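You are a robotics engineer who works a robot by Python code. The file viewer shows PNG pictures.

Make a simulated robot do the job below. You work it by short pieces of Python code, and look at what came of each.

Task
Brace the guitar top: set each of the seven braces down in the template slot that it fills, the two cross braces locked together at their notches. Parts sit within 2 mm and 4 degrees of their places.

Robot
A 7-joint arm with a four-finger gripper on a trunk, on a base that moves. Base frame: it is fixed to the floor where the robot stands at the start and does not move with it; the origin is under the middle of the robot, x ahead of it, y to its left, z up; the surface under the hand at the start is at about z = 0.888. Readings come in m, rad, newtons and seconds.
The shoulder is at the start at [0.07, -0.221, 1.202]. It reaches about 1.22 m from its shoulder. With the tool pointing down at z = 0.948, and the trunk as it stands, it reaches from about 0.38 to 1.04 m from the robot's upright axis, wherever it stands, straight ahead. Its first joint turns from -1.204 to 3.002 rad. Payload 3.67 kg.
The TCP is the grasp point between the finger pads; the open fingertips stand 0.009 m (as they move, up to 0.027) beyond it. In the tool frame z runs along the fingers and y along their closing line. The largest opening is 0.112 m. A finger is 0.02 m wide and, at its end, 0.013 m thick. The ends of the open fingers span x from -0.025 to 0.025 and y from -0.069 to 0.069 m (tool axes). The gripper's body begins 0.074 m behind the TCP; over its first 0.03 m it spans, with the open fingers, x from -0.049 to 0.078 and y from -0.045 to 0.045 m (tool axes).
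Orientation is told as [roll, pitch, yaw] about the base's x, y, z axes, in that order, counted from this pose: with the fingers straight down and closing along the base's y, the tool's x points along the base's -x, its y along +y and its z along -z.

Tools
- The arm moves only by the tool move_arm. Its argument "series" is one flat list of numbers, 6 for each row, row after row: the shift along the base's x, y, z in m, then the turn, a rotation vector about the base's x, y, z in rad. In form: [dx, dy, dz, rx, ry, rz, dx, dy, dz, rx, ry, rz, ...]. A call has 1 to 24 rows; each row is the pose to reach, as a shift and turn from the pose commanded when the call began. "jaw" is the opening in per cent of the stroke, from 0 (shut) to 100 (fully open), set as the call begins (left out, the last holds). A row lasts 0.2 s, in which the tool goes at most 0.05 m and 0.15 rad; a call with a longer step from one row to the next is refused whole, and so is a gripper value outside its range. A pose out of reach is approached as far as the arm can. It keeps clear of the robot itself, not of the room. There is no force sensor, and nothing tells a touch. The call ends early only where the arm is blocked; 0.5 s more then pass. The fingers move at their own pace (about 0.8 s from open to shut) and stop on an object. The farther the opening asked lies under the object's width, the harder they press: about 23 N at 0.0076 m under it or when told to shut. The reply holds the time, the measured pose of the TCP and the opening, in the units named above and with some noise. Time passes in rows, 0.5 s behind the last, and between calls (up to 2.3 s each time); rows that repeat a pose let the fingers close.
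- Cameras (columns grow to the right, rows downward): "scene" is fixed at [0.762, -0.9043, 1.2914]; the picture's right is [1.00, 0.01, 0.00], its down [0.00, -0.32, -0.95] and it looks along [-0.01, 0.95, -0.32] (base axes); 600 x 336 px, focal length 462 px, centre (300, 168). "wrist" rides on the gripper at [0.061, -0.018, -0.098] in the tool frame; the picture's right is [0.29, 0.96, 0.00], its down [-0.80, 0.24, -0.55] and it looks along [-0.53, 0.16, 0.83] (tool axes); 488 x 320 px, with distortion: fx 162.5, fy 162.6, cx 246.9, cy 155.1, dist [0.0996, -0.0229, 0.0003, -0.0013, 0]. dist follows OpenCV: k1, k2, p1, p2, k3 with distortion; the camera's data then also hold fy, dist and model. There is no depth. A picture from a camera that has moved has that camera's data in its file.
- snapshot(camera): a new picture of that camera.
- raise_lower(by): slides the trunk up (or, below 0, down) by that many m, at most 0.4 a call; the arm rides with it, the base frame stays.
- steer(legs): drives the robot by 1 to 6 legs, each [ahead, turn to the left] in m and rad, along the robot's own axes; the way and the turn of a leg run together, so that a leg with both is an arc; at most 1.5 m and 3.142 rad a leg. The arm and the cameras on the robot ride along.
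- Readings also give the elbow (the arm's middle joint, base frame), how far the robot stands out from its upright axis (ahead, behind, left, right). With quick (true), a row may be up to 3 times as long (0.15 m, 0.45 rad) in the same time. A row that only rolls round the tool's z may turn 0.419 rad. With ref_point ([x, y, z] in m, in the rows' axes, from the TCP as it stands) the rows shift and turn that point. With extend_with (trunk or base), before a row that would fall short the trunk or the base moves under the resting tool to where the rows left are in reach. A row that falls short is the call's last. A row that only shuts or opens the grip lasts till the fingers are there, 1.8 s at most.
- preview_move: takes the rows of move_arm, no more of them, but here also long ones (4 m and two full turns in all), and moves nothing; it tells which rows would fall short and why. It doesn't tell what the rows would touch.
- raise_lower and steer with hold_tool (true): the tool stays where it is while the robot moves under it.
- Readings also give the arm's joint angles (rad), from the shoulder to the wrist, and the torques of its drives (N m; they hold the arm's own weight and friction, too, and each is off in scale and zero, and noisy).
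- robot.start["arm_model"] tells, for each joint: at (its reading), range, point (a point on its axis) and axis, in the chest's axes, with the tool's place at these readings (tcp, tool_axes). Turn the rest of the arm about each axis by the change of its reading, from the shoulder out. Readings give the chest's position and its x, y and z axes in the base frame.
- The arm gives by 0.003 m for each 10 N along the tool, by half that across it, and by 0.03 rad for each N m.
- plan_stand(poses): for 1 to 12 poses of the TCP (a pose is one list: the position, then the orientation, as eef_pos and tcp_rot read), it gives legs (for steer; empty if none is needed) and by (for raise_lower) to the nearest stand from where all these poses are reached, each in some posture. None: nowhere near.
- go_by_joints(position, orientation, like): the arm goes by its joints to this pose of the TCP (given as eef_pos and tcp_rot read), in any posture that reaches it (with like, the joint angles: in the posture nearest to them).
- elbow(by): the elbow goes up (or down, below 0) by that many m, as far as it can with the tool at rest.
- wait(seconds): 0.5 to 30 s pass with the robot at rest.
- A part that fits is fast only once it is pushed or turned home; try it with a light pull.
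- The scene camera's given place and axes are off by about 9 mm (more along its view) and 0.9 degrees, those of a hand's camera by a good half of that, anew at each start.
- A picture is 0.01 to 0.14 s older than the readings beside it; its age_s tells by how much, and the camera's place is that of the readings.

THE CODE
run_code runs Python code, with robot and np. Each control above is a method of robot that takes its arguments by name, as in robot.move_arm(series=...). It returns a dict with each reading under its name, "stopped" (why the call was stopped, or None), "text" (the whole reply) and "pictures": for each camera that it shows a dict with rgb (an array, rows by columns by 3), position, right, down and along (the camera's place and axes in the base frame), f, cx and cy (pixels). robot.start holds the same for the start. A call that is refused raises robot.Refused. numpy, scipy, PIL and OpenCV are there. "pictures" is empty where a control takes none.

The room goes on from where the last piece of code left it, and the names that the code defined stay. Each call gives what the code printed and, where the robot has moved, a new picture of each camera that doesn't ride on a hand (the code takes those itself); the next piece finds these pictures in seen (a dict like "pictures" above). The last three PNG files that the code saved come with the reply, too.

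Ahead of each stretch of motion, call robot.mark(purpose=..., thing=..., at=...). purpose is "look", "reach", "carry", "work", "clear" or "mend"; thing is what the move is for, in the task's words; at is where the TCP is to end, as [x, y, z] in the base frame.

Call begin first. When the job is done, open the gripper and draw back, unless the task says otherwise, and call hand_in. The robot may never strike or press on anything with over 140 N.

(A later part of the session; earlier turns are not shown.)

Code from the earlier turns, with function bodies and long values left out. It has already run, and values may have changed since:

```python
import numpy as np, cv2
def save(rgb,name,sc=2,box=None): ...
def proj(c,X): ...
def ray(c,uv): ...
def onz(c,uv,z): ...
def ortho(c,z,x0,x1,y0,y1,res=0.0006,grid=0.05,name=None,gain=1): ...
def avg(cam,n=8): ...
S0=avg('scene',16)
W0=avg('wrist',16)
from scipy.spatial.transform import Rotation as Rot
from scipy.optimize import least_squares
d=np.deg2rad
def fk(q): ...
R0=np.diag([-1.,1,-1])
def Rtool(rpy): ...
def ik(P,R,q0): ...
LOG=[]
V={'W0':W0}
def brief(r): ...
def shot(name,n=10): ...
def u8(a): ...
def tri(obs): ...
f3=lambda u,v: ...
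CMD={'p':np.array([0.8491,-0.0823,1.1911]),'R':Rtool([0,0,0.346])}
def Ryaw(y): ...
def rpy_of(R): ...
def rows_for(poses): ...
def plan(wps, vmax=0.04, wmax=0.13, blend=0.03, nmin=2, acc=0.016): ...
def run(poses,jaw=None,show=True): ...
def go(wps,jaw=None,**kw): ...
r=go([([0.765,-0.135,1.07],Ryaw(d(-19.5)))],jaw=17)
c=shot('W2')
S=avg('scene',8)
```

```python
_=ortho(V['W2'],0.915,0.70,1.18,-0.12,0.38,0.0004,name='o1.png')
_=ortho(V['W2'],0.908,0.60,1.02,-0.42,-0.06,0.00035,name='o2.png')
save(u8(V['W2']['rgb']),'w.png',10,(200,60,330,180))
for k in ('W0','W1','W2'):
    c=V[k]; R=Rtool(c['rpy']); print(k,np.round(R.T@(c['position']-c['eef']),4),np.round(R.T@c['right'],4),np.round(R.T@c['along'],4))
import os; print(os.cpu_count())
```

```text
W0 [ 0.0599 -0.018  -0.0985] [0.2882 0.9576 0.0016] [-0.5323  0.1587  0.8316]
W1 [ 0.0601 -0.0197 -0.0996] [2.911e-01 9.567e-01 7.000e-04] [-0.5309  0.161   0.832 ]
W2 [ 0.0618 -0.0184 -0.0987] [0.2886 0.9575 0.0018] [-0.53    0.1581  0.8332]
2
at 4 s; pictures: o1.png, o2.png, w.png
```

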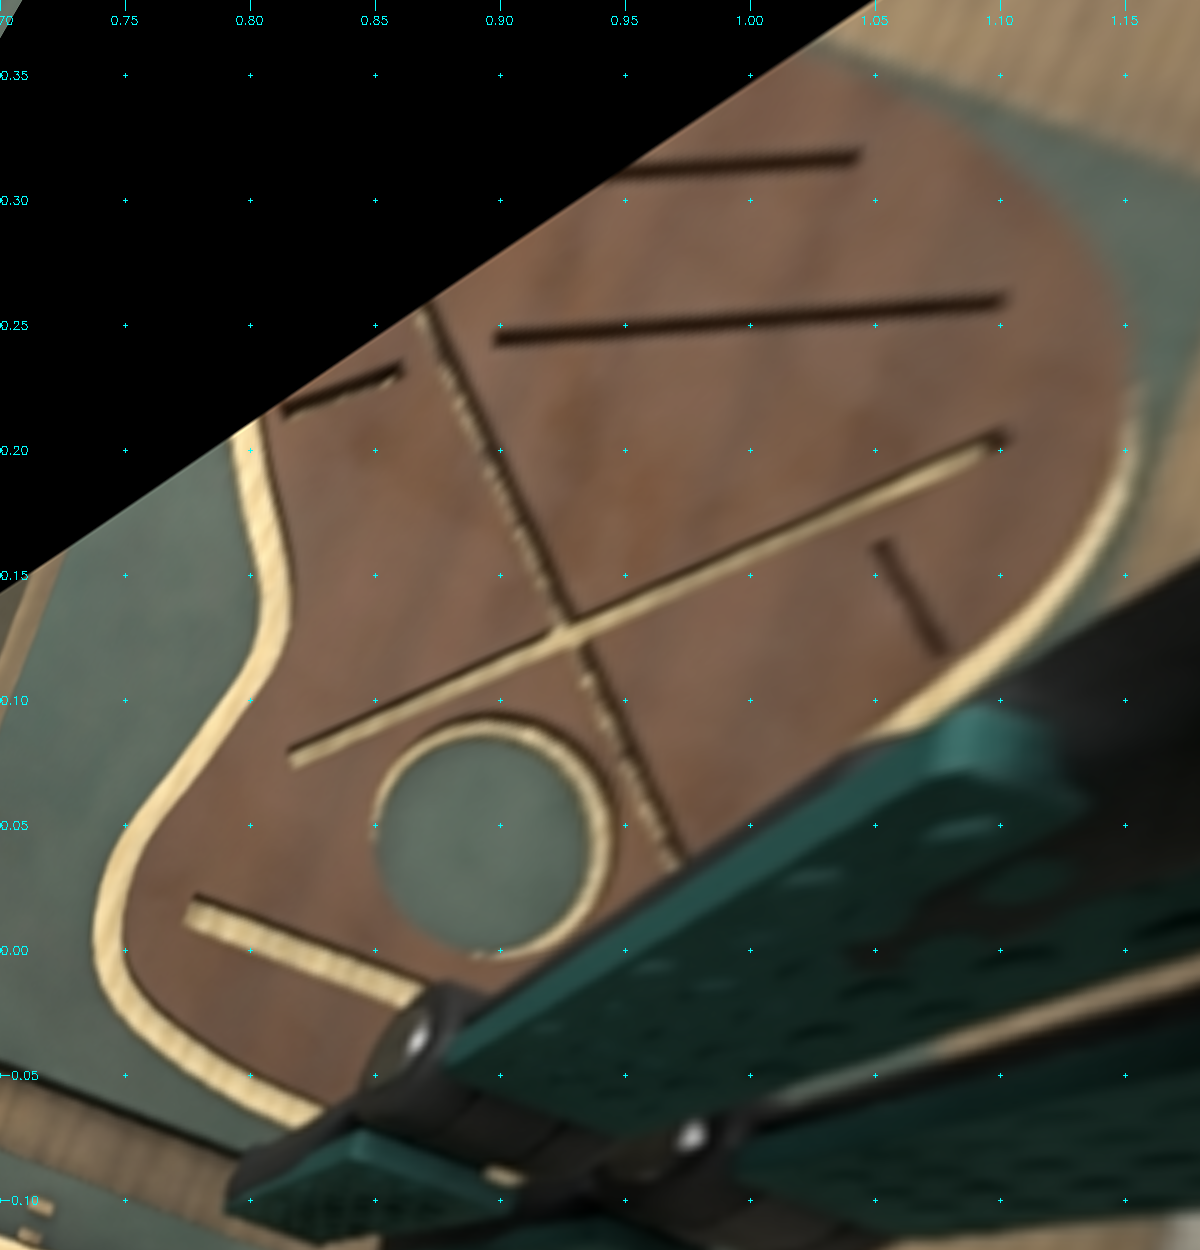

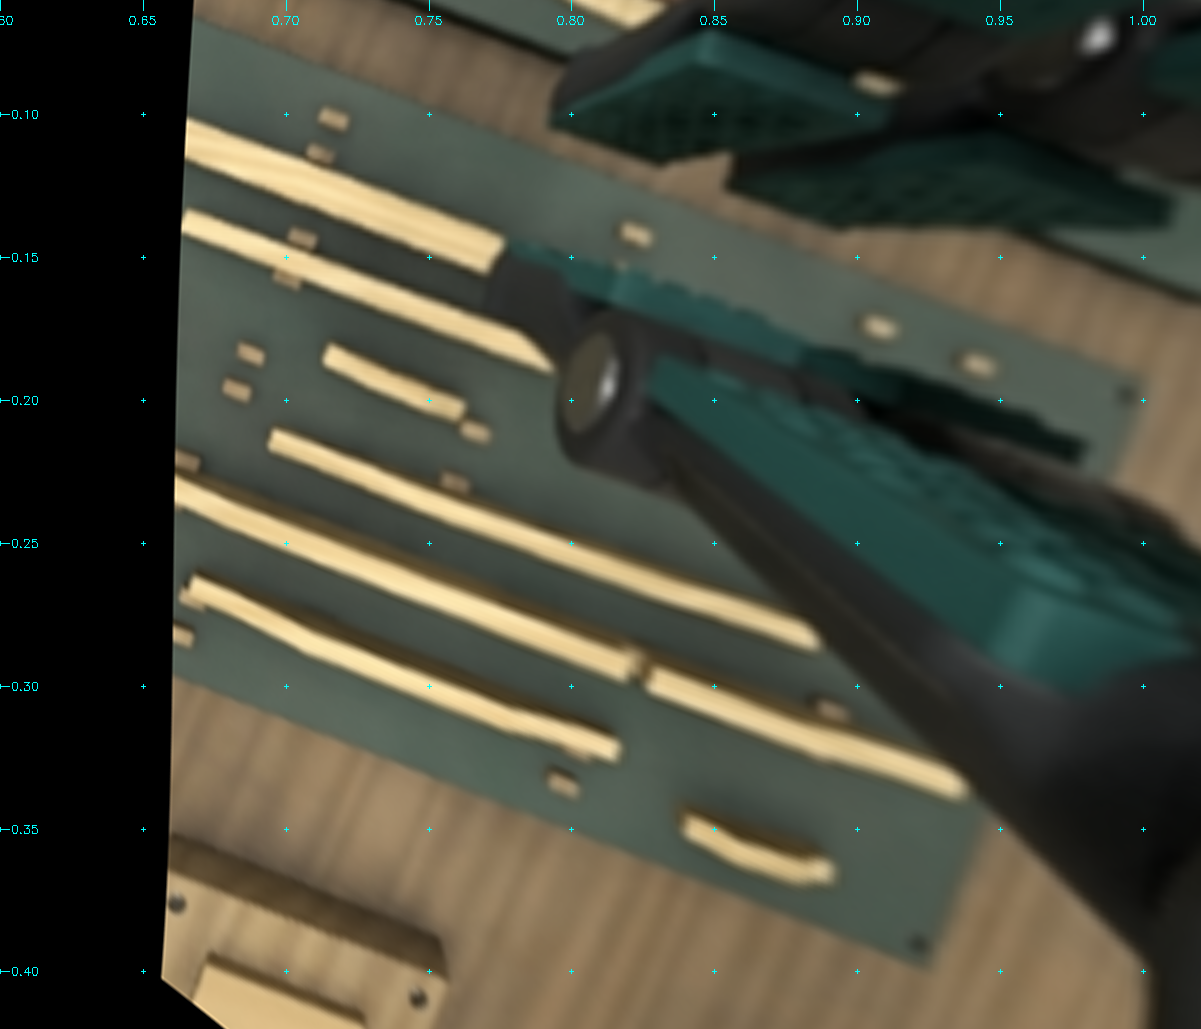

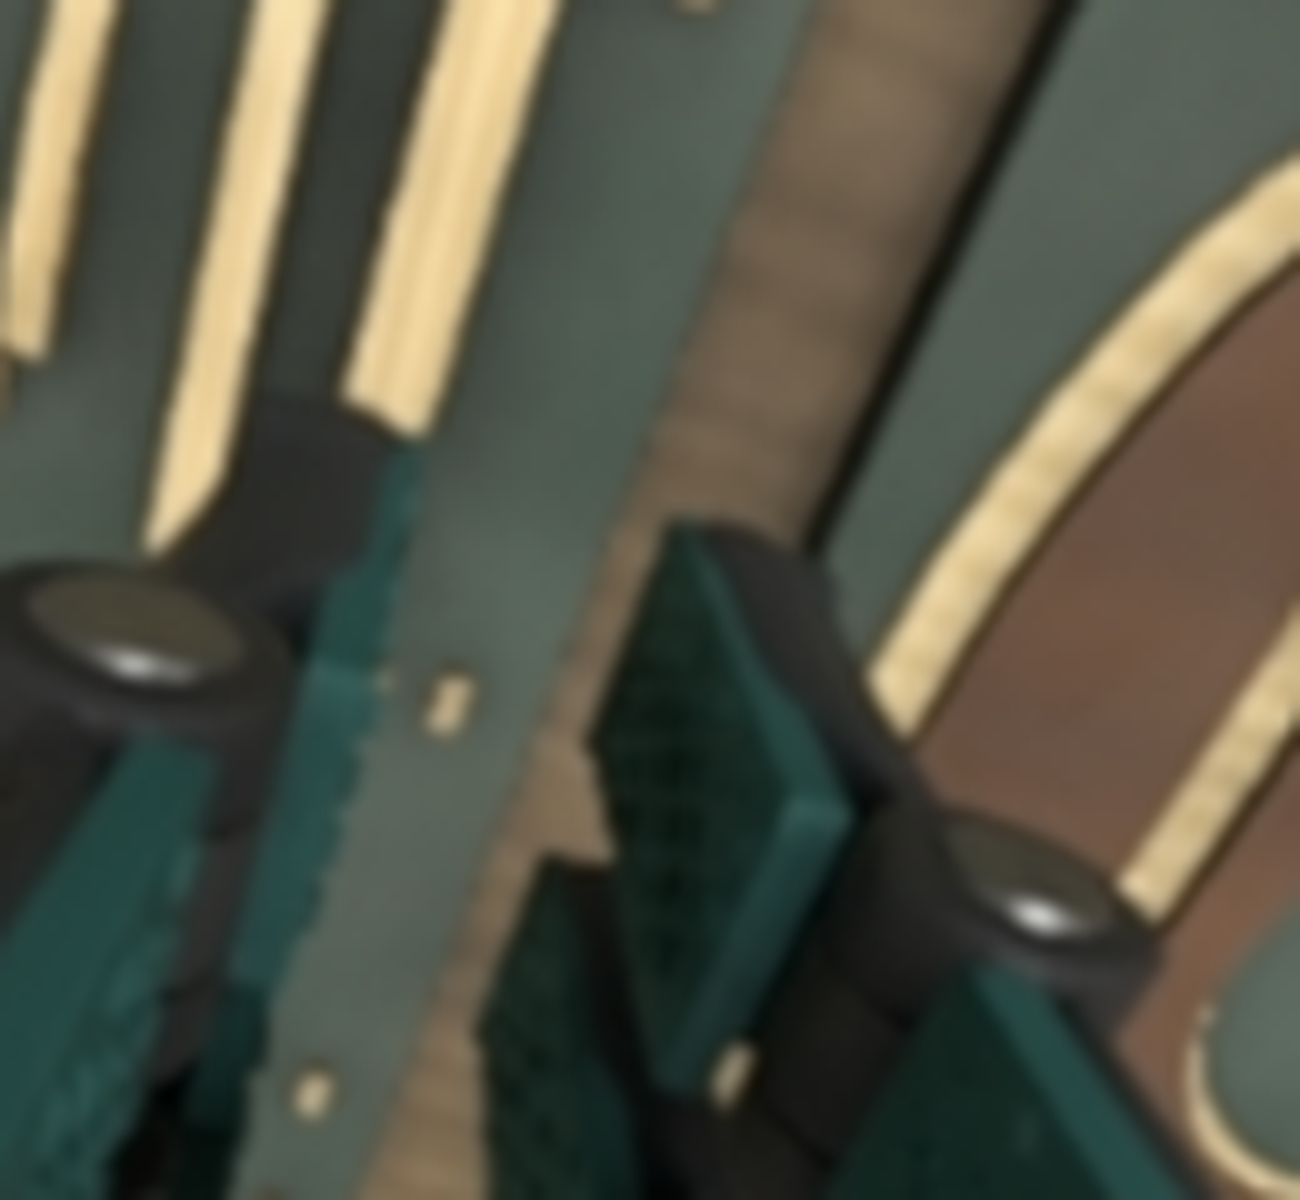

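```python
from scipy.special import ndtr
from PIL import ImageDraw
def esf(c,p0,p1,hw=6):
    g=c['rgb']@np.array([.299,.587,.114]); p0=np.array(p0,float);p1=np.array(p1,float)
    t=(p1-p0);L=np.linalg.norm(t);t/=L;n=np.array([-t[1],t[0]])
    yy,xx=np.mgrid[:g.shape[0],:g.shape[1]]; s=(xx-p0[0])*t[0]+(yy-p0[1])*t[1]; dd=(xx-p0[0])*n[0]+(yy-p0[1])*n[1]
    m=(s>0)&(s<L)&(abs(dd)<hw); s=s[m]/L;dd=dd[m];y=g[m]
    def mod(p,sh=True):
        e=dd-p[0]-p[1]*s-p[2]*s*s
        C=(1+p[4])*ndtr(e/p[3])-p[4]*ndtr(e/np.hypot(p[3],p[5]))
        A=np.c_[C,1-C,C*s,(1-C)*s]; co=np.linalg.lstsq(A,y,rcond=None)[0]
        return A@co-y,e,co
    r=least_squares(lambda p:mod(p)[0],[0,0,0,0.9,0.5,1.2],bounds=([-5,-5,-5,.2,0,.5],[5,5,5,3,4,4]))
    res,e,co=mod(r.x); print(np.round(r.x,2),np.round(co),res.std().round(2))
    b=np.round(e*2).astype(int); print([int(y[b==k].mean()) for k in range(-10,11) if (b==k).any()])
esf(V['W2'],(255.5,60),(244,98),5.5)
esf(V['W2'],(247,60),(236.5,95),5.5)
esf(V['W2'],(152.5,10),(152.5,50),6)
esf(V['W1'],(212,50),(262,8),5)
a=robot.snapshot(camera='wrist')['pictures']['wrist']['rgb'].astype(float)-V['W2']['rgb']
a=a[20:100,380:470]
for ch in range(3):
    x=a[...,ch]-a[...,ch].mean(); print(x.std().round(2),[round((x[:,k:]*x[:,:x.shape[1]-k]).mean()/x.var(),2) for k in range(5)])
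print(np.corrcoef(a.reshape(-1,3).T).round(2))
```

```text
[ 0.42  0.56 -0.54  0.84  0.16  4.  ] [212.  77.  -7.  -1.] 4.66
[76, 75, 74, 73, 71, 68, 67, 69, 82, 111, 142, 178, 195, 205, 207, 209, 211, 214, 217, 217, 216]
[ 2.5  -0.76 -0.22  0.82  0.33  0.5 ] [ 56. 214.   1.  -6.] 4.68
[217, 215, 210, 207, 206, 206, 208, 206, 195, 171, 132, 100, 69, 57, 55, 56, 58, 59, 59]
[ 0.03  1.66 -1.43  0.86  0.96  0.5 ] [ 83. 216.  -9.  -6.] 3.36
[213, 222, 210, 220, 210, 216, 212, 210, 197, 187, 141, 123, 87, 81, 76, 81, 78, 83, 78, 83, 77]
[-0.53 -2.29  0.86  0.94  0.51  2.82] [ 85. 200. -12.   2.] 8.19
[209, 209, 211, 214, 213, 211, 207, 195, 175, 143, 107, 82, 66, 65, 70, 68, 73, 77, 76, 74]
3.19 [np.float64(1.0), np.float64(0.92), np.float64(0.86), np.float64(0.78), np.float64(0.7)]
2.38 [np.float64(1.0), np.float64(0.87), np.float64(0.78), np.float64(0.69), np.float64(0.59)]
1.64 [np.float64(1.0), np.float64(0.75), np.float64(0.64), np.float64(0.53), np.float64(0.44)]
[[1.   0.93 0.8 ]
 [0.93 1.   0.89]
 [0.8  0.89 1.  ]]
at 4 s; pictures: none, as the robot has not moved
```

```python
src=r'''
import numpy as np, cv2
from scipy.special import ndtr
from scipy.spatial import cKDTree
from scipy.interpolate import splprep, splev
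from scipy.spatial.transform import Rotation as Rot
P={}; PR={}; OBJ={}; VW={}
def setp(n,v,sd,mean=None): P[n]=float(v); PR[n]=(float(v if mean is None else mean),sd)
AX=['tx','ty','tz','rx','ry','rz']
for a in AX: setp('m.'+a,0,0.005 if a[0]=='t' else 0.009); setp('s.'+a,0,0.01 if a[0]=='t' else 0.016)
for k in 'ms':
    setp(k+'.cx',0,0.4); setp(k+'.cy',0,0.4); setp(k+'.f',0,0.001)
setp('m.sig',0.82,0.2); setp('s.sig',0.6,0.2)
_rays={}
def rays(c):
    key=c['rgb'].shape[:2]
    if key not in _rays:
        vv,uu=np.mgrid[:key[0],:key[1]].astype(float)
        off=0 if 'dist' in c else 0.5
        a0=(uu+off-c['cx'])/c['f']; b0=(vv+off-c['cy'])/c.get('fy',c['f']); a,b=a0.copy(),b0.copy()
        if 'dist' in c:
            k1,k2,p1,p2,k3=c['dist']
            for _ in range(40):
                r2=a*a+b*b; g=1+k1*r2+k2*r2**2+k3*r2**3
                a,b=(a0-2*p1*a*b-p2*(r2+2*a*a))/g,(b0-p1*(r2+2*b*b)-2*p2*a*b)/g
        av,au=np.gradient(a); bv,bu=np.gradient(b)
        _rays[key]=np.stack([a,b,au,av,bu,bv,a0*c['f'],b0*c['f']],0).reshape(8,-1)
    return _rays[key]
MOPEN=[(0,262),(100,259),(240,280),(400,230),(494,250),(494,470),(397,580),(402,613),(480,628),(532,690),(532,733),(565,710),(968,776),(973,735),(893,570),(935,508),(962,512),(948,482),(1003,410),(1060,423),(1190,546),(1280,576),(1317,630),(1252,680),(1252,800),(1372,960),(0,960)]
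MNAR=[(0,845),(230,668),(410,610),(578,405),(580,353),(645,336),(672,293),(740,298),(850,335),(882,413),(947,443),(952,500),(1042,635),(1102,748),(1160,758),(1242,788),(1372,960),(0,960)]
def addview(name,c,objs,extra=None,w=1.0,sdt=0.0006,sdr=0.0012):
    v=dict(c=c,objs=list(objs),w=w); v['k']='m' if 'dist' in c else 's'
    rgb=c['rgb'].astype(np.float64); Y=rgb@np.array([.299,.587,.114]); v['Y']=Y.ravel(); v['Cr']=(rgb[...,0]-Y).ravel()
    H,W=Y.shape; m=np.zeros((H,W),np.uint8)
    if v['k']=='m':
        cv2.fillPoly(m,[np.round(np.array(MOPEN if c['opening']>0.08 else MNAR)/3).astype(np.int32)],1)
        for a in AX: setp(name+'.'+a,0,sdt if a[0]=='t' else sdr)
    for e in extra or []: cv2.fillPoly(m,[np.round(np.array(e)).astype(np.int32)],1)
    m=cv2.dilate(m,np.ones((5,5),np.uint8)); m[:2]=1;m[-2:]=1;m[:,:2]=1;m[:,-2:]=1
    v['ok']=(m==0).ravel(); v['R0']=np.stack([c['right'],c['down'],c['along']],1)
    U,_,Vt=np.linalg.svd(v['R0']); v['R0']=U@Vt; v['name']=name; VW[name]=v
def campose(v,p=None):
    p=p or P; k=v['k']
    dl=np.array([p[k+'.'+a]+(p[v['name']+'.'+a] if k=='m' else 0) for a in AX])
    return v['c']['position']+v['R0']@dl[:3], v['R0']@cv2.Rodrigues(dl[3:])[0]
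def camdict(name):
    v=VW[name]; t,R=campose(v); c=dict(v['c']); k=v['k']; off=0 if k=='m' else 0.5
    c.update(position=t,right=R[:,0],down=R[:,1],along=R[:,2],cx=c['cx']-off+P[k+'.cx'],cy=c['cy']-off+P[k+'.cy'],f=c['f']*(1+P[k+'.f']),fy=c.get('fy',c['f'])*(1+P[k+'.f']))
    return c
class Ctx:
    def __init__(s,v,ry,p):
        k=v['k']; s.t,s.R=campose(v,p); s.sig=p[k+'.sig']; s.p=p
        du=-p[k+'.cx']-ry[6]*p[k+'.f']; dv=-p[k+'.cy']-ry[7]*p[k+'.f']
        s.a=ry[0]+ry[2]*du+ry[3]*dv; s.b=ry[1]+ry[4]*du+ry[5]*dv; s.J=ry[2:6]
    def dq(s,Q):
        C=(np.asarray(Q)-s.t)@s.R; D=np.roll(C,-1,0)
        n=np.stack([C[:,1]*D[:,2]-C[:,2]*D[:,1],C[:,2]*D[:,0]-C[:,0]*D[:,2],C[:,0]*D[:,1]-C[:,1]*D[:,0]],1)
        n*=np.sign(n@C.mean(0)+1e-18)[:,None]
        n0,n1,n2=n[:,0:1],n[:,1:2],n[:,2:3]; J=s.J
        return (n0*s.a+n1*s.b+n2)/np.sqrt((n0*J[0]+n1*J[2])**2+(n0*J[1]+n1*J[3])**2+1e-30)
    def plane(s,z):
        R=s.R; d=np.outer(s.a,R[:,0])+np.outer(s.b,R[:,1])+R[:,2]; dz=np.minimum(d[:,2],-1e-3); k=(z-s.t[2])/dz
        X=s.t[:2]+d[:,:2]*k[:,None]; J=s.J; G=[]
        for da,db in((J[0],J[2]),(J[1],J[3])):
            e=np.outer(da,R[:,0])+np.outer(db,R[:,1]); G.append(k[:,None]*(e[:,:2]-d[:,:2]*(e[:,2]/dz)[:,None]))
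        return X,G
def cov(D,sg):
    F=ndtr(D/sg); return np.maximum(F[0]+F[2]-1,0)*np.maximum(F[1]+F[3]-1,0)
class Obj:
    def g(s,p,k): return p[s.m[k]] if k in s.m else 0.0
    def names(s): return list(dict.fromkeys(s.m.values()))
    def frame(s,p):
        R=cv2.Rodrigues(np.array([0,0,s.g(p,'th')]))[0]
        if 'pit' in s.m: R=R@cv2.Rodrigues(np.array([s.g(p,'rol'),s.g(p,'pit'),0]))[0]
        return np.array([s.g(p,'x'),s.g(p,'y'),s.g(p,'z')]),R
class Slot(Obj):
    kind='slot'
    def __init__(s,n,a,b,W):
        a=np.array(a);b=np.array(b); s.n=n; s.m={k:n+'.'+k for k in('x','y','th','L','W')}; s.m.update(z='zt',D='dslot')
        for k,v,sd in zip(('x','y','th','L','W'),(*(a+b)/2,np.arctan2(*(b-a)[::-1]),np.linalg.norm(b-a),W),(.02,.02,.1,.02,.002)): setp(n+'.'+k,v,sd)
        OBJ[n]=s
    def quads(s,p):
        o,R=s.frame(p); L,W=s.g(p,'L')/2,s.g(p,'W')/2
        Q=np.array([[-L,-W,0],[L,-W,0],[L,W,0],[-L,W,0]])@R.T+o
        return Q,Q-[0,0,s.g(p,'D')]
    def dist(s,x): return [x.dq(q) for q in s.quads(x.p)]
    def basis(s,D,sg):
        o=cov(D[0],sg); f=cov(np.minimum(D[0],D[1]),sg); return [1-o,f,o-f]
    def inside(s,x): return x.dq(s.quads(x.p)[0]).min(0)
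    def near(s,x,mg): return s.inside(x)>-mg
    def edges(s,p): return [s.quads(p)[0]]
class Brace(Obj):
    kind='brace'
    def __init__(s,n,m): s.n=n; s.m=m; OBJ[n]=s
    def quads(s,p,cam=None):
        o,R=s.frame(p); L,W,H=s.g(p,'L')/2,s.g(p,'W')/2,s.g(p,'H')
        if 'h' in s.m: h,T=s.g(p,'h'),s.g(p,'T'); xs=[-L,-L+T,L-T,L]; zs=[h,H,H,h]
        else: xs=[-L,L]; zs=[H,H]
        c=(cam-o)@R if cam is not None else np.array([0,-1,1.]); out=[]
        for i in range(len(xs)-1):
            out.append((0,[[xs[i],-W,zs[i]],[xs[i+1],-W,zs[i+1]],[xs[i+1],W,zs[i+1]],[xs[i],W,zs[i]]]))
            if abs(c[1])>W: y=W*np.sign(c[1]); out.append((1,[[xs[i],y,0],[xs[i+1],y,0],[xs[i+1],y,zs[i+1]],[xs[i],y,zs[i]]]))
        if abs(c[0])>L: x=L*np.sign(c[0]); out.append((2,[[x,-W,0],[x,W,0],[x,W,zs[0]],[x,-W,zs[0]]]))
        return [(k,np.array(q)@R.T+o) for k,q in out]
    def dist(s,x): return [(k,x.dq(q)) for k,q in s.quads(x.p,x.t)]
    def basis(s,D,sg):
        B=[np.zeros(D[0][1].shape[1]) for _ in range(3)]
        for k,d in D: B[k]=B[k]+cov(d,sg)
        return [1-B[0]-B[1]-B[2]]+B
    def inside(s,x): return np.max([d.min(0) for k,d in s.dist(x)],0)
    def near(s,x,mg): return s.inside(x)>-mg
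    def edges(s,p): return [q for k,q in s.quads(p) if k==0]
class Plate(Brace):
    kind='plate'
    def near(s,x,mg):
        D=s.dist(x); return (np.max([d.min(0) for k,d in D],0)>-mg)&(D[0][1].min(0)<mg)
class Contour(Obj):
    kind='contour'
    def __init__(s,n,pts,N,rim,sgn):
        s.n=n; tck,_=splprep(np.r_[pts,pts[:1]].T,s=0,per=True); u=np.linspace(0,1,3000,endpoint=False)
        s.C=np.array(splev(u,tck)).T; T=np.array(splev(u,tck,der=1)).T; T/=np.linalg.norm(T,axis=1)[:,None]
        s.Nn=np.c_[T[:,1],-T[:,0]]
        if np.sum((s.C-s.C.mean(0))*s.Nn)*sgn<0: s.Nn*=-1
        s.tree=cKDTree(s.C); s.N=N; dd=np.abs((u[:,None]*N-np.arange(N)+N/2)%N-N/2)
        s.B=np.where(dd<1,2/3-dd**2+dd**3/2,np.where(dd<2,(2-dd)**3/6,0)); s.u=u
        s.k1=[f'{n}.a{i}' for i in range(N)]; s.k2=[f'{n}.b{i}' for i in range(N)]
        for k in s.k1: setp(k,0,0.004)
        for k in s.k2: setp(k,0,0.001)
        setp(n+'.rim',rim,0.003); setp(n+'.off',0,1e-6)
        s.m=dict(z='zt',D='dslot',T='dtop',rim=n+'.rim',off=n+'.off'); OBJ[n]=s
    def offs(s,p): return s.B@np.array([p[k] for k in s.k1]),s.B@np.array([p[k] for k in s.k2])
    def dist(s,x):
        p=x.p; o1,o2=s.offs(p); o1=o1+s.g(p,'off'); o2=o1+o2+s.g(p,'rim'); zt=s.g(p,'z'); zs=zt-s.g(p,'D'); out=[]
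        idx=getattr(x,'idx',None)
        for j,(z,o) in enumerate(((zt,o1),(zs,o1),(zs,o2),(zs-s.g(p,'T'),o2))):
            X,G=x.plane(z); i=idx[j] if idx is not None else s.tree.query(X)[1]; n=s.Nn[i]
            out.append((o[i]-((X-s.C[i])*n).sum(1))/np.hypot((G[0]*n).sum(1),(G[1]*n).sum(1)))
            if idx is None: x.found=(x.found if j else [])+[i]
        return np.array(out)
    def basis(s,D,sg):
        F=ndtr(np.maximum.accumulate(D,0)/sg); return [1-F[3],F[0],F[1]-F[0],F[2]-F[1],F[3]-F[2]]
    def edges(s,p):
        o1,o2=s.offs(p); z=s.g(p,'z')
        return [np.c_[s.C+s.Nn*o1[:,None],np.full(3000,z)][::15],np.c_[s.C+s.Nn*(o1+o2+s.g(p,'rim'))[:,None],np.full(3000,z-s.g(p,'D'))][::15]]
def cproj(c,X):
    d=np.asarray(X,float)-c['position']; z=d@c['along']; zz=np.maximum(z,1e-3); a=d@c['right']/zz; b=d@c['down']/zz; r2=a*a+b*b
    ok=(z>0.01)&(r2<3.6)
    if 'dist' in c:
        k1,k2,p1,p2,k3=c['dist']; g=1+k1*r2+k2*r2**2
        a,b=a*g+2*p1*a*b+p2*(r2+2*a*a), b*g+p1*(r2+2*b*b)+2*p2*a*b
    return np.stack([c['f']*a+c['cx'],c.get('fy',c['f'])*b+c['cy']],-1),ok
def dens(Q,st=0.002):
    return np.concatenate([np.linspace(a,b,max(2,int(np.linalg.norm(b-a)/st)+1)) for a,b in zip(Q,np.roll(Q,-1,0))])
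def cand(c,o,r):
    E=o.edges(P)
    if o.kind in('brace','plate'): E=[q for k,q in o.quads(P,c['position'])]
    uv,ok=cproj(c,np.concatenate([dens(q) for q in E])); H,W=c['rgb'].shape[:2]; m=np.zeros((H,W),np.uint8)
    uv=np.round(uv[ok]).astype(int); uv=uv[(uv[:,0]>=0)&(uv[:,0]<W)&(uv[:,1]>=0)&(uv[:,1]<H)]
    m[uv[:,1],uv[:,0]]=1
    return np.flatnonzero(cv2.dilate(m,cv2.getStructuringElement(cv2.MORPH_ELLIPSE,(2*r+1,2*r+1))))
def terms(vn,mg=3.5):
    v=VW[vn]; c=camdict(vn); RY=rays(v['c']); n=RY.shape[1]; info={}
    for on in v['objs']:
        o=OBJ[on]; i=cand(c,o,int(mg+5)); i=i[v['ok'][i]]
        if len(i)<15: continue
        x=Ctx(v,RY[:,i],P)
        if o.kind=='contour':
            D=o.dist(x); sel=(D[0]<mg)&(D.max(0)>-mg); occ=np.zeros(len(i),bool)
        else: sel=o.near(x,mg); occ=o.near(x,2.2)
        info[on]=(i[sel],i[occ])
    out=[]
    for on,(i,_) in info.items():
        o=OBJ[on]
        if getattr(o,'passive',False): continue
        bad=np.zeros(n,bool)
        for o2,(_,oc) in info.items():
            if o2!=on and OBJ[o2].kind!='plate': bad[oc]=True
        i=i[~bad[i]]
        if len(i)>2500: i=i[np.sort(np.random.RandomState(0).choice(len(i),2500,replace=False))]
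        if len(i)<25: continue
        x=Ctx(v,RY[:,i],P); T=dict(v=v,o=o,i=i,ry=RY[:,i],idx=None)
        if o.kind=='contour':
            o.dist(x); T['idx']=x.found; s_=o.u[x.found[1]]; K=max(4,o.N//4); dd=np.abs((s_[:,None]*K-np.arange(K)+K/2)%K-K/2); Hh=np.maximum(1-dd,0)
        else:
            org,R=o.frame(P); X,_=x.plane(org[2]+o.g(P,'H')*0.8); lc=(X-org[:2])@R[:2,:2]
            if o.kind=='plate':
                s_=(np.arctan2(lc[:,1],lc[:,0])/2/np.pi)%1; K=24; dd=np.abs((s_[:,None]*K-np.arange(K)+K/2)%K-K/2); Hh=np.maximum(1-dd,0)
            else:
                s_=lc[:,0]; K=int(np.clip(np.ptp(s_)/0.04+1,1,7))
                if K<2: Hh=np.ones((len(i),1))
                else: s_=(s_-s_.min())/np.ptp(s_)*(K-1); Hh=np.maximum(1-np.abs(s_[:,None]-np.arange(K)),0)
                if o.kind=='brace': T['side']=np.tanh(lc[:,1]/0.004)
        T['H']=Hh[:,Hh.sum(0)>1e-6]; out.append(T)
    return out
def evalB(T,p,extra=0):
    x=Ctx(T['v'],T['ry'],p); x.idx=T['idx']; D=T['o'].dist(x); sg=np.hypot(x.sig,extra)
    return np.array(T['o'].basis(D,sg)).T
def lin(T,free,extra=0,sp=14.):
    v,o=T['v'],T['o']; y=v['Y'][T['i']]; B=evalB(T,P,extra); H=T['H']; nb=B.shape[1]; K=H.shape[1]
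    if extra: y=cv2.GaussianBlur(v['Y'].reshape(v['c']['rgb'].shape[:2]),(0,0),extra).ravel()[T['i']]
    A=np.c_[B,(B[:,:,None]*H[:,None,:]).reshape(len(y),-1)]; lam=np.r_[np.full(nb,0.02),np.full(nb*K,0.6)]
    if 'side' in T: A=np.c_[A,(B[:,0]*T['side'])[:,None]*H]; lam=np.r_[lam,np.full(K,0.6)]
    c0=np.zeros(A.shape[1]); c0[:nb]={'slot':[95,200,35],'brace':[80,210,75,75],'plate':[105,90,25,25],'contour':[90,95,35,200,70]}[o.kind]
    lam[{'slot':[2],'brace':[2,3],'plate':[2,3],'contour':[2,4]}[o.kind]]=1.0
    w=np.ones(len(y))
    for _ in range(3):
        Aw=A*w[:,None]; M=A.T@Aw+np.diag(lam); co=np.linalg.solve(M,Aw.T@y+lam*c0); r=A@co-y; w0=w; w=1/(1+(r/14)**2)
    w=w0; col=co[:nb]+H@co[nb:nb+nb*K].reshape(nb,K).T; base=(B*col).sum(1); T['r']=r; T['col']=co[:nb]
    k=v['k']; names=[];Js=[]
    def der(n):
        h=1e-2 if n[-3:] in('.cx','.cy','sig') else 2e-5
        old=P[n]; P[n]=old+h; B2=evalB(T,P,extra); P[n]=old
        return ((B2*col).sum(1)-base)/h
    for a in AX:
        ns=[n for n in([k+'.'+a]+([v['name']+'.'+a] if k=='m' else [])) if n in free]
        if ns:
            j=der(ns[0]); names+=ns; Js+=[j]*len(ns)
    for n in [k+'.cx',k+'.cy',k+'.f',k+'.sig']+o.names():
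        if n in free: names.append(n); Js.append(der(n))
    if o.kind=='contour' and o.k1[0] in free:
        for ks,n,ii in((o.k1,o.n+'.off',T['idx'][1]),(o.k2,o.n+'.rim',T['idx'][2])):
            j=der(n); Bk=o.B[ii]
            for q in np.flatnonzero(Bk.sum(0)>1e-6): names.append(ks[q]); Js.append(j*Bk[:,q])
    if not names: return None
    J=np.array(Js).T; Jw=J*w[:,None]; AJ=A.T@Jw; s2=v['w']*getattr(o,'w',1.)/sp**2
    return names,(J.T@Jw-AJ.T@np.linalg.solve(M,AJ))*s2,Jw.T@r*s2
def solve(views,free,iters=3,extra=0,mg=3.5,damp=0.0,verbose=True,resel=2):
    free=[n for n in free if n in P]; ix={n:i for i,n in enumerate(free)}; N=len(free)
    for it in range(iters):
        if it%resel==0: TT=[t for vn in views for t in terms(vn,mg)]
        Hs=np.zeros((N,N)); g=np.zeros(N)
        for T in TT:
            l=lin(T,ix,extra)
            if l is None: continue
            ii=[ix[n] for n in l[0]]; Hs[np.ix_(ii,ii)]+=l[1]; g[ii]+=l[2]
        sd=np.array([PR[n][1] for n in free]); dv=np.array([P[n]-PR[n][0] for n in free])
        Hs+=np.diag(1/sd**2); g+=dv/sd**2; Hn=Hs*sd[:,None]*sd
        st=-np.linalg.solve(Hn+damp*np.eye(N),g*sd)*sd
        for n,s_ in zip(free,st): P[n]+=s_
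        if verbose: print('it',it,'rms %.2f'%np.sqrt(np.mean(np.concatenate([T['r'] for T in TT])**2)),'max step/sd %.3f'%np.abs(st/sd).max(),free[np.abs(st/sd).argmax()])
    C=np.linalg.inv(Hn)*sd[:,None]*sd
    return dict(zip(free,np.sqrt(np.diag(C)))),TT
def overlay(vn,fn,sc=3,box=None,objs=None):
    from PIL import Image
    c=camdict(vn); im=np.clip(c['rgb'],0,255).astype(np.uint8); x0=y0=0
    if box: x0,y0,x1,y1=box; im=im[y0:y1,x0:x1]
    im=cv2.resize(im,None,fx=sc,fy=sc,interpolation=cv2.INTER_CUBIC)
    for on in objs or VW[vn]['objs']:
        o=OBJ[on]
        for q in o.edges(P):
            uv,ok=cproj(c,dens(q,0.0015)); uv=np.round((uv[ok]-[x0,y0]+.5)*sc-.5).astype(int)
            uv=uv[(uv[:,0]>=0)&(uv[:,0]<im.shape[1])&(uv[:,1]>=0)&(uv[:,1]<im.shape[0])]
            im[uv[:,1],uv[:,0]]={'slot':(0,255,255),'brace':(255,0,0),'plate':(255,255,0),'contour':(0,80,255)}[o.kind]
    Image.fromarray(im).save(fn)
'''
open('ba.py','w').write(src); exec(src)
setp('zt',0.915,0.01); setp('dslot',0.005,0.002); setp('dtop',0.003,0.001); setp('zy',0.898,0.01); setp('ztab',0.888,0.003)
Slot('sT',(0.776,0.017),(0.969,-0.056),0.013); Slot('sB',(0.8164,0.0764),(1.1024,0.206),0.008); Slot('sA',(0.835,0.325),(0.979,0.015),0.008)
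Slot('sFL',(0.813,0.216),(0.861,0.2324),0.007); Slot('sFR',(1.052,0.163),(1.077,0.1176),0.007); Slot('sL',(0.898,0.2444),(1.103,0.2604),0.007); Slot('sS',(0.885,0.306),(1.044,0.3176),0.007)
def newbrace(n,a,b,W,H,h,T):
    a=np.array(a);b=np.array(b); m={k:n+'.'+k for k in('x','y','th','L','W','H','h','T')}; m['z']='zy'
    for k,v,sd in zip(('x','y','th','L','W','H','h','T'),(*(a+b)/2,np.arctan2(*(b-a)[::-1]),np.linalg.norm(b-a),W,H,h,T),(.02,.02,.1,.02,.002,.004,.003,.01)): setp(n+'.'+k,v,sd)
    Brace(n,m)
newbrace('T',(0.654,-0.104),(0.848,-0.176),0.012,0.018,0.008,0.05)
newbrace('B',(0.665,-0.137),(0.960,-0.246),0.007,0.018,0.008,0.07)
newbrace('F3',(0.715,-0.184),(0.763,-0.203),0.006,0.013,0.008,0.015)
newbrace('L',(0.696,-0.213),(0.887,-0.284),0.006,0.015,0.008,0.05)
newbrace('A',(0.619,-0.215),(0.939,-0.335),0.007,0.018,0.008,0.075)
newbrace('S',(0.668,-0.265),(0.817,-0.323),0.006,0.015,0.008,0.04)
newbrace('F7',(0.841,-0.349),(0.891,-0.366),0.006,0.013,0.008,0.015)
a2=np.array([(255,400),(275,510),(292,600),(280,670),(220,750),(150,840),(122,930),(140,1000),(220,1060),(320,1108)]); a2=np.c_[0.70+a2[:,0]*4e-4,0.38-a2[:,1]*4e-4]
a1=np.array([(480,815),(560,822),(620,795),(645,730),(648,640),(665,570),(720,525),(800,468),(860,400),(892,310),(880,220),(830,150),(760,100)]); a1=np.c_[0.615+a1[:,0]*6e-4,0.4-a1[:,1]*6e-4]
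hc=np.array([0.8965,0.045]); ax=np.array([np.cos(d(69.3)),np.sin(d(69.3))]); lat=np.array([ax[1],-ax[0]])
top=a1[-4:]; mir=top-2*((top-hc)@lat)[:,None]*lat
tail=hc+ax*((top[-1]-hc)@ax+0.008)
pts=np.r_[a2,a1,[tail],mir[::-1]]; print(np.round(mir,3),tail)
Contour('out',pts,56,0.011,1)
an=np.linspace(0,2*np.pi,16,endpoint=False); Contour('hole',hc+0.049*np.c_[np.cos(an),np.sin(an)],8,0.005,-1)
SL=['sT','sA','sB','sFL','sFR','sL','sS']; BR=['T','B','F3','L','A','S','F7']; ALL0=SL+BR+['out','hole']
for n in('W0','W1','W2'): addview(n,V[n],ALL0)
addview('S0',S0,ALL0,w=0.3)
overlay('W2','a.png');overlay('W1','b.png');overlay('S0','c.png',4,(170,120,490,336))
```

```text
[[0.818 0.34 ]
 [0.859 0.375]
 [0.909 0.387]
 [0.961 0.382]] [1.01867411 0.3683244 ]
at 4 s; pictures: a.png, b.png, c.png
```

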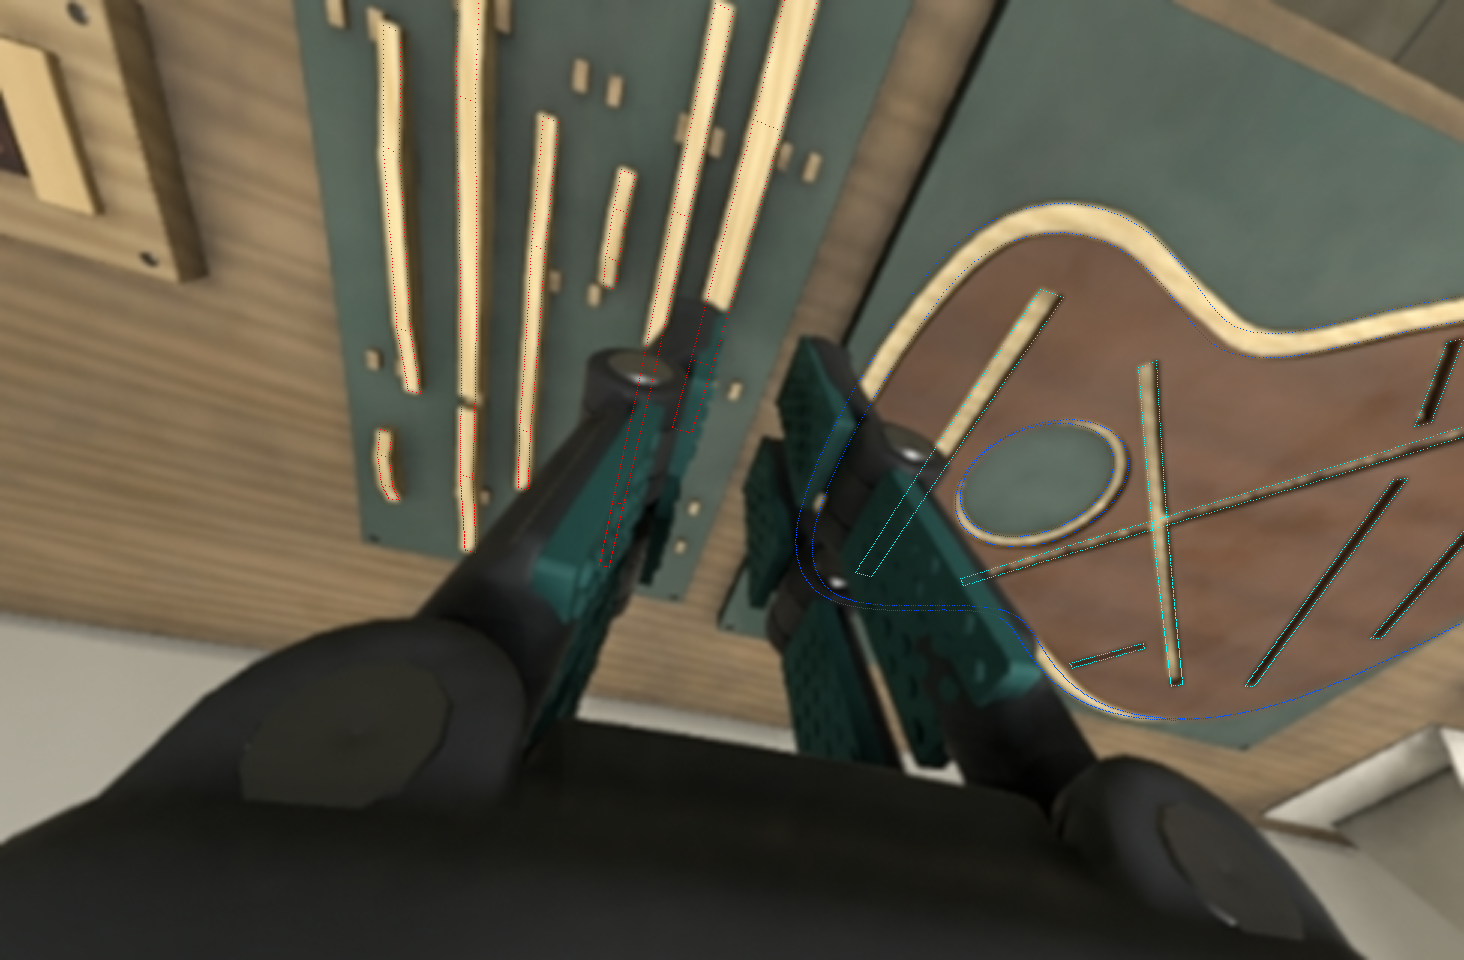

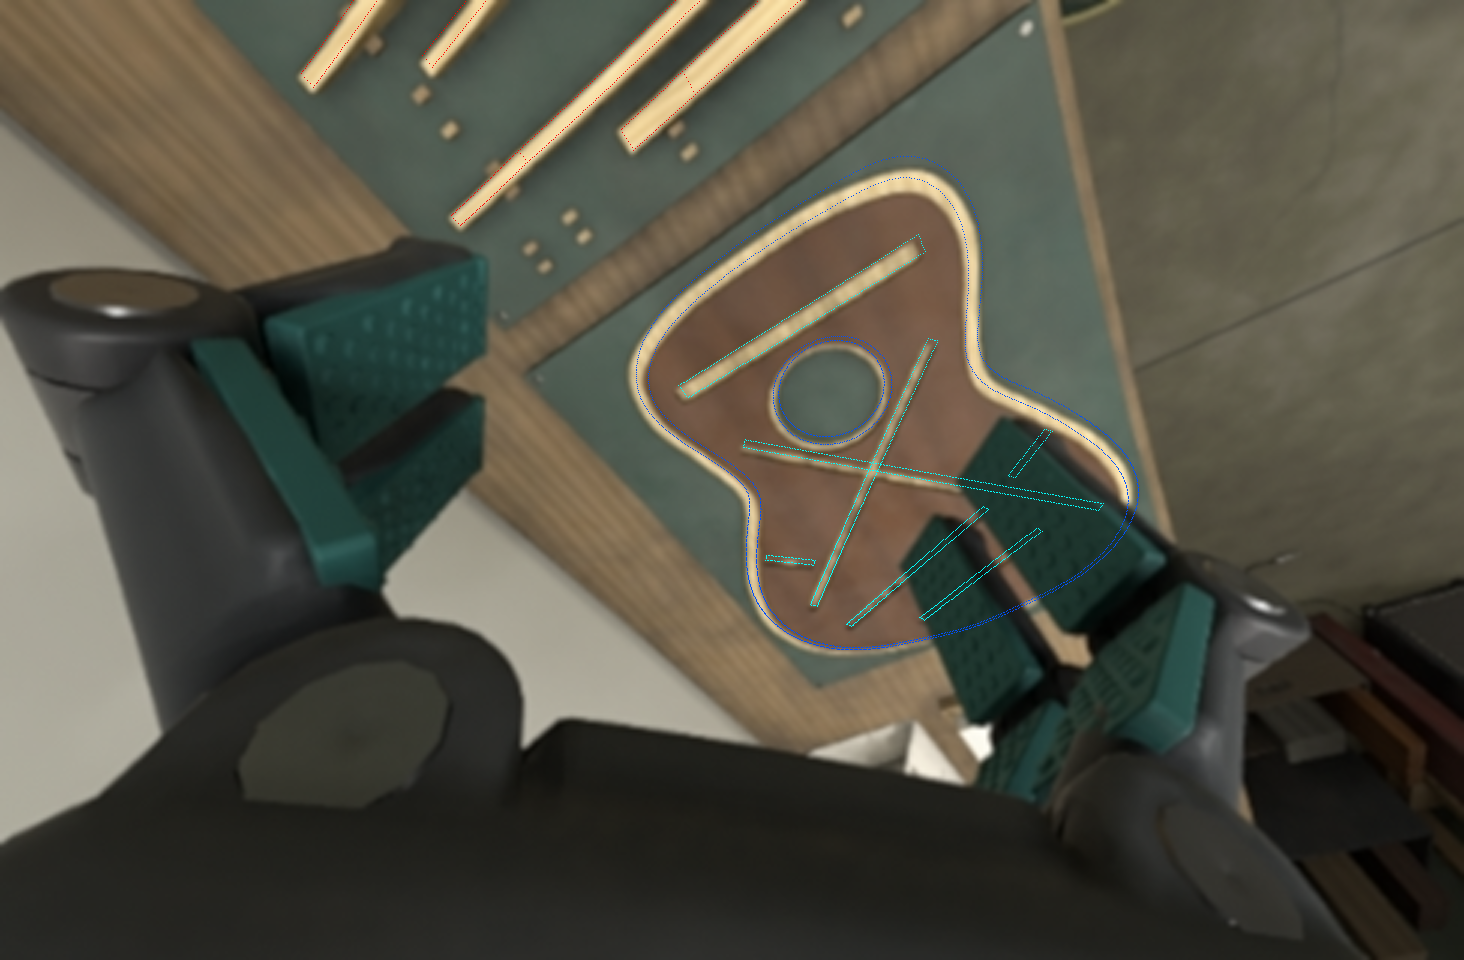

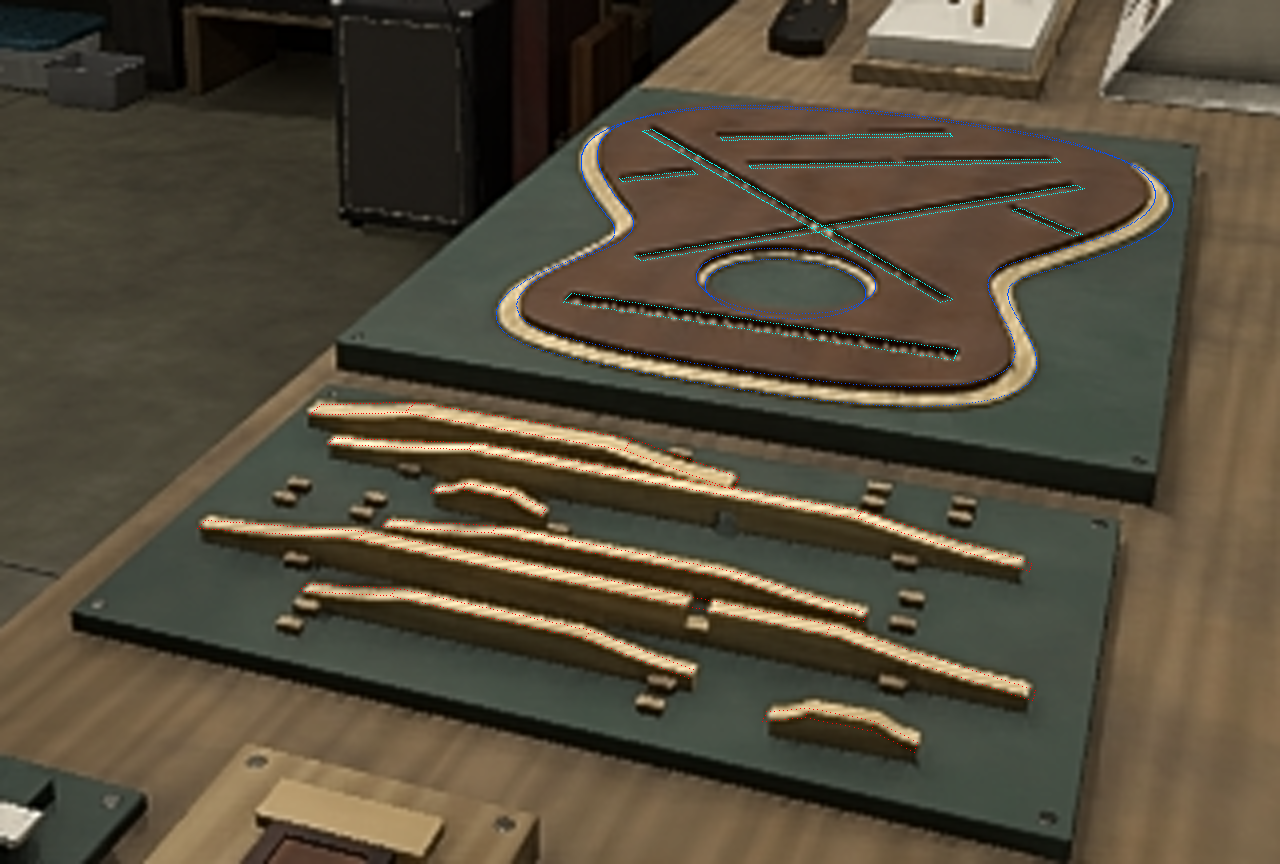

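```python
import time
setp('tray.th',d(-19.8),0.05); setp('peg.L',0.008,0.002); setp('peg.W',0.004,0.001); setp('peg.H',0.003,0.001)
U=np.array([np.cos(d(-19.8)),np.sin(d(-19.8))]); Vv=np.array([-U[1],U[0]])
pg=[]
def pw_(vn,uv): return onz(V[vn],np.array(f3(*uv)),0.901)[:2]
for vn,uv,s_ in [('W2',(812,167),-1),('W2',(716,142),-1),('W2',(615,91),-1),('W2',(594,295),0),('W2',(554,280),0),('W2',(734,391),-1),('W2',(694,509),1),('W2',(680,547),1),('W2',(485,497),-1),('W2',(373,359),1),('W2',(337,12),1),('W2',(503,15),-1),('W1',(513,192),-1),('W1',(450,131),-1)]:
    p=pw_(vn,uv)
    if uv in((694,509),(680,547)): s_=-1
    pg.append(p)
    if s_: pg.append(p+s_*0.0132*Vv)
pg+= [np.array([0.655,-0.174]),np.array([0.6505,-0.1865])]
PG=[]
for i,p in enumerate(pg):
    n=f'p{i}'; setp(n+'.x',p[0],0.004); setp(n+'.y',p[1],0.004)
    Brace(n,dict(x=n+'.x',y=n+'.y',th='tray.th',L='peg.L',W='peg.W',H='peg.H',z='zy')); PG.append(n)
# notch regions are left out of the fit
for n,b,off in(('nA','A',0.052),('nB','B',0.034)):
    pass
SN=np.array
NOT={'W2':[SN([(450,388),(490,388),(490,414),(450,414)])/3],'W0':[SN([(705,490),(725,485),(735,505),(715,515)])/3],'W1':[],'S0':[SN([(682,590),(715,595),(712,636),(682,632)])/4+[170,120],SN([(712,508),(738,510),(738,535),(712,535)])/4+[170,120]]}
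for n in('W0','W1','W2'): addview(n,V[n],ALL0+PG,extra=NOT[n])
addview('S0',S0,ALL0,w=0.3,extra=NOT['S0'])
def camfree(vs): return [n+'.'+a for n in vs if VW[n]['k']=='m' for a in AX]
def objfree(os_):
    out=[]
    for n in os_:
        o=OBJ[n]; out+=o.names()
        if o.kind=='contour': out+=o.k1+o.k2
    return list(dict.fromkeys(out))
MT=['m.'+a for a in AX]; ST=['s.'+a for a in AX]; INTR=[k+'.'+a for k in 'ms' for a in('cx','cy','f','sig')]
VS=['W0','W1','W2','S0']
for n in VS[:3]: VW[n]['objs']=ALL0
t=time.time()
sd,TT=solve(VS,camfree(VS)+MT+ST+['zt','zy']+[o+'.'+k for o in SL+BR for k in('x','y','th')]+OBJ['out'].k1+OBJ['hole'].k1,iters=6,extra=1.5,mg=6,damp=3)
for n in VS[:3]: VW[n]['objs']=ALL0+PG
sd,TT=solve(VS,camfree(VS)+MT+ST+objfree(ALL0+PG),iters=4,extra=0.8,mg=4.5,damp=1)
sd,TT=solve(VS,camfree(VS)+MT+ST+INTR+objfree(ALL0+PG),iters=6)
print(time.time()-t)
def show(names,sd=None):
    print('  '.join(f"{n}={P[n]*(1 if n[-2:] in('cx','cy','ig') else 1000):.2f}"+(f"±{sd[n]*(1 if n[-2:] in('cx','cy','ig') else 1000):.2f}" if sd and n in sd else '') for n in names))
def report(sd,vs,objs):
    show(MT,sd);show(ST,sd);show(INTR,sd);show(['zt','zy','dslot','dtop','out.rim','hole.rim','peg.L','peg.W','peg.H'],sd)
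    for n in vs:
        if VW[n]['k']=='m': show(camfree([n]))
    for o in objs: show([n for n in OBJ[o].names() if '.' in n],sd)
report(sd,VS,SL+BR)
overlay('W2','a.png');overlay('W1','b.png');overlay('S0','c.png',4,(170,120,490,336))
```

```text
Traceback (most recent call last):
  File "code11", line 35, in <module>
    sd,TT=solve(VS,camfree(VS)+MT+ST+['zt','zy']+[o+'.'+k for o in SL+BR for k in('x','y','th')]+OBJ['out'].k1+OBJ['hole'].k1,iters=6,extra=1.5,mg=6,damp=3)
          ~~~~~^^^^^^^^^^^^^^^^^^^^^^^^^^^^^^^^^^^^^^^^^^^^^^^^^^^^^^^^^^^^^^^^^^^^^^^^^^^^^^^^^^^^^^^^^^^^^^^^^^^^^^^^^^^^^^^^^^^^^^^^^^^^^^^^^^^^^^^^^^^^^
KeyError: 'out.b12'
at 4 s; pictures: none, as the robot has not moved
```

```python
import inspect
a=src.index('def lin('); b=src.index('def solve(')
linsrc=src[a:b].replace("            j=der(n); Bk=o.B[ii]","            if ks[0] not in free: continue\n            j=der(n); Bk=o.B[ii]"); exec(linsrc)
t=time.time()
sd,TT=solve(VS,camfree(VS)+MT+ST+['zt','zy']+[o+'.'+k for o in SL+BR for k in('x','y','th')]+OBJ['out'].k1+OBJ['hole'].k1,iters=6,extra=1.5,mg=6,damp=3)
for n in VS[:3]: VW[n]['objs']=ALL0+PG
sd,TT=solve(VS,camfree(VS)+MT+ST+objfree(ALL0+PG),iters=4,extra=0.8,mg=4.5,damp=1)
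sd,TT=solve(VS,camfree(VS)+MT+ST+INTR+objfree(ALL0+PG),iters=6)
print(time.time()-t)
def show(names,sd=None):
    print('  '.join(f"{n}={P[n]*(1 if n[-2:] in('cx','cy','ig') else 1000):.2f}"+(f"±{sd[n]*(1 if n[-2:] in('cx','cy','ig') else 1000):.2f}" if sd and n in sd else '') for n in names))
def report(sd,vs,objs):
    show(MT,sd);show(ST,sd);show(INTR,sd);show(['zt','zy','dslot','dtop','out.rim','hole.rim','peg.L','peg.W','peg.H'],sd)
    for n in vs:
        if VW[n]['k']=='m': show(camfree([n]))
    for o in objs: show([n for n in OBJ[o].names() if '.' in n],sd)
report(sd,VS,SL+BR)
overlay('W2','a.png');overlay('W1','b.png');overlay('S0','c.png',4,(170,120,490,336))
```

```text
it 0 rms 8.66 max step/sd 1.581 W1.ty
it 1 rms 6.28 max step/sd 0.839 W2.tx
it 2 rms 5.70 max step/sd 0.444 W2.ry
it 3 rms 5.62 max step/sd 0.297 W2.ry
it 4 rms 5.56 max step/sd 0.197 W0.tx
it 5 rms 5.55 max step/sd 0.153 W0.tx
it 0 rms 7.96 max step/sd 2.268 peg.H
it 1 rms 6.11 max step/sd 0.932 peg.H
it 2 rms 5.96 max step/sd 0.415 dtop
it 3 rms 5.94 max step/sd 0.203 peg.H
it 0 rms 9.38 max step/sd 1.232 s.sig
it 1 rms 8.77 max step/sd 0.382 p17.y
it 2 rms 8.74 max step/sd 0.396 p17.y
it 3 rms 8.72 max step/sd 0.257 out.a51
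it 4 rms 8.72 max step/sd 0.360 out.b31
it 5 rms 8.71 max step/sd 0.169 p25.y
36.109543561935425
m.tx=-1.08±0.68  m.ty=-0.46±1.66  m.tz=4.63±2.31  m.rx=11.33±1.12  m.ry=5.18±1.24  m.rz=-1.41±1.56
s.tx=-0.78±1.59  s.ty=-1.12±2.69  s.tz=-5.31±1.70  s.rx=-6.32±0.95  s.ry=0.93±1.78  s.rz=2.11±0.61
m.cx=-0.29±0.11  m.cy=-0.21±0.17  m.f=-0.13±0.93  m.sig=0.80±0.01  s.cx=-0.00±0.37  s.cy=-0.03±0.40  s.f=-0.24±0.94  s.sig=0.27±0.01
zt=909.64±2.82  zy=893.49±2.83  dslot=5.13±0.07  dtop=3.93±0.29  out.rim=11.57±0.17  hole.rim=4.57±0.37  peg.L=9.72±0.13  peg.W=4.62±0.13  peg.H=6.19±0.30
W0.tx=0.53  W0.ty=0.19  W0.tz=-0.01  W0.rx=0.93  W0.ry=-0.01  W0.rz=-0.02
W1.tx=0.73  W1.ty=-1.35  W1.tz=-0.19  W1.rx=1.24  W1.ry=-0.51  W1.rz=1.08
W2.tx=-1.27  W2.ty=1.16  W2.tz=0.26  W2.rx=-1.98  W2.ry=0.61  W2.rz=-1.09
sT.x=874.05±0.48  sT.y=-19.41±0.38  sT.th=-359.02±1.81  sT.L=207.43±0.49  sT.W=14.17±0.08
sA.x=910.07±0.72  sA.y=172.09±1.15  sA.th=-1142.14±1.92  sA.L=342.55±2.33  sA.W=8.36±0.32
sB.x=958.46±0.61  sB.y=142.12±0.53  sB.th=425.45±1.73  sB.L=311.55±0.85  sB.W=8.77±0.10
sFL.x=836.80±0.66  sFL.y=226.64±0.58  sFL.th=344.63±5.43  sFL.L=52.12±0.57  sFL.W=6.21±0.27
sFR.x=1063.47±0.72  sFR.y=141.37±0.86  sFR.th=-1057.51±15.67  sFR.L=54.18±1.31  sFR.W=6.41±0.69
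sL.x=998.94±0.82  sL.y=253.58±0.68  sL.th=66.16±2.13  sL.L=202.57±1.03  sL.W=6.41±0.20
sS.x=962.93±1.65  sS.y=314.61±0.76  sS.th=53.31±4.06  sS.L=161.05±2.99  sS.W=6.26±0.39
T.x=749.18±0.51  T.y=-140.84±0.42  T.th=-359.76±1.69  T.L=208.99±0.41  T.W=13.41±0.04  T.H=16.75±0.13  T.h=6.99±0.21  T.T=60.86±0.76
B.x=811.73±0.53  B.y=-192.04±0.43  B.th=-351.37±1.67  B.L=313.54±0.51  B.W=8.44±0.04  B.H=16.90±0.13  B.h=7.51±0.15  B.T=78.16±1.10
F3.x=739.51±0.55  F3.y=-195.27±0.46  F3.th=-397.55±2.80  F3.L=52.69±0.28  F3.W=7.46±0.09  F3.H=13.94±0.24  F3.h=7.93±0.23  F3.T=16.61±0.80
L.x=792.36±0.59  L.y=-249.46±0.48  L.th=-343.70±1.69  L.L=204.64±0.37  L.W=7.52±0.04  L.H=15.08±0.12  L.h=7.54±0.14  L.T=61.82±0.75
A.x=778.48±0.62  A.y=-274.91±0.51  A.th=-359.05±1.68  A.L=343.15±0.59  A.W=8.52±0.03  A.H=17.05±0.13  A.h=7.53±0.14  A.T=77.25±0.72
S.x=743.50±0.64  S.y=-295.48±0.54  S.th=-358.74±1.73  S.L=161.48±0.32  S.W=7.36±0.04  S.H=15.15±0.12  S.h=7.65±0.14  S.T=46.70±0.46
F7.x=868.32±0.72  F7.y=-357.04±0.59  F7.th=-288.94±3.64  F7.L=53.28±0.32  F7.W=7.43±0.10  F7.H=14.24±0.13  F7.h=8.11±0.17  F7.T=16.64±0.41
at 4 s; pictures: a.png, b.png, c.png
```

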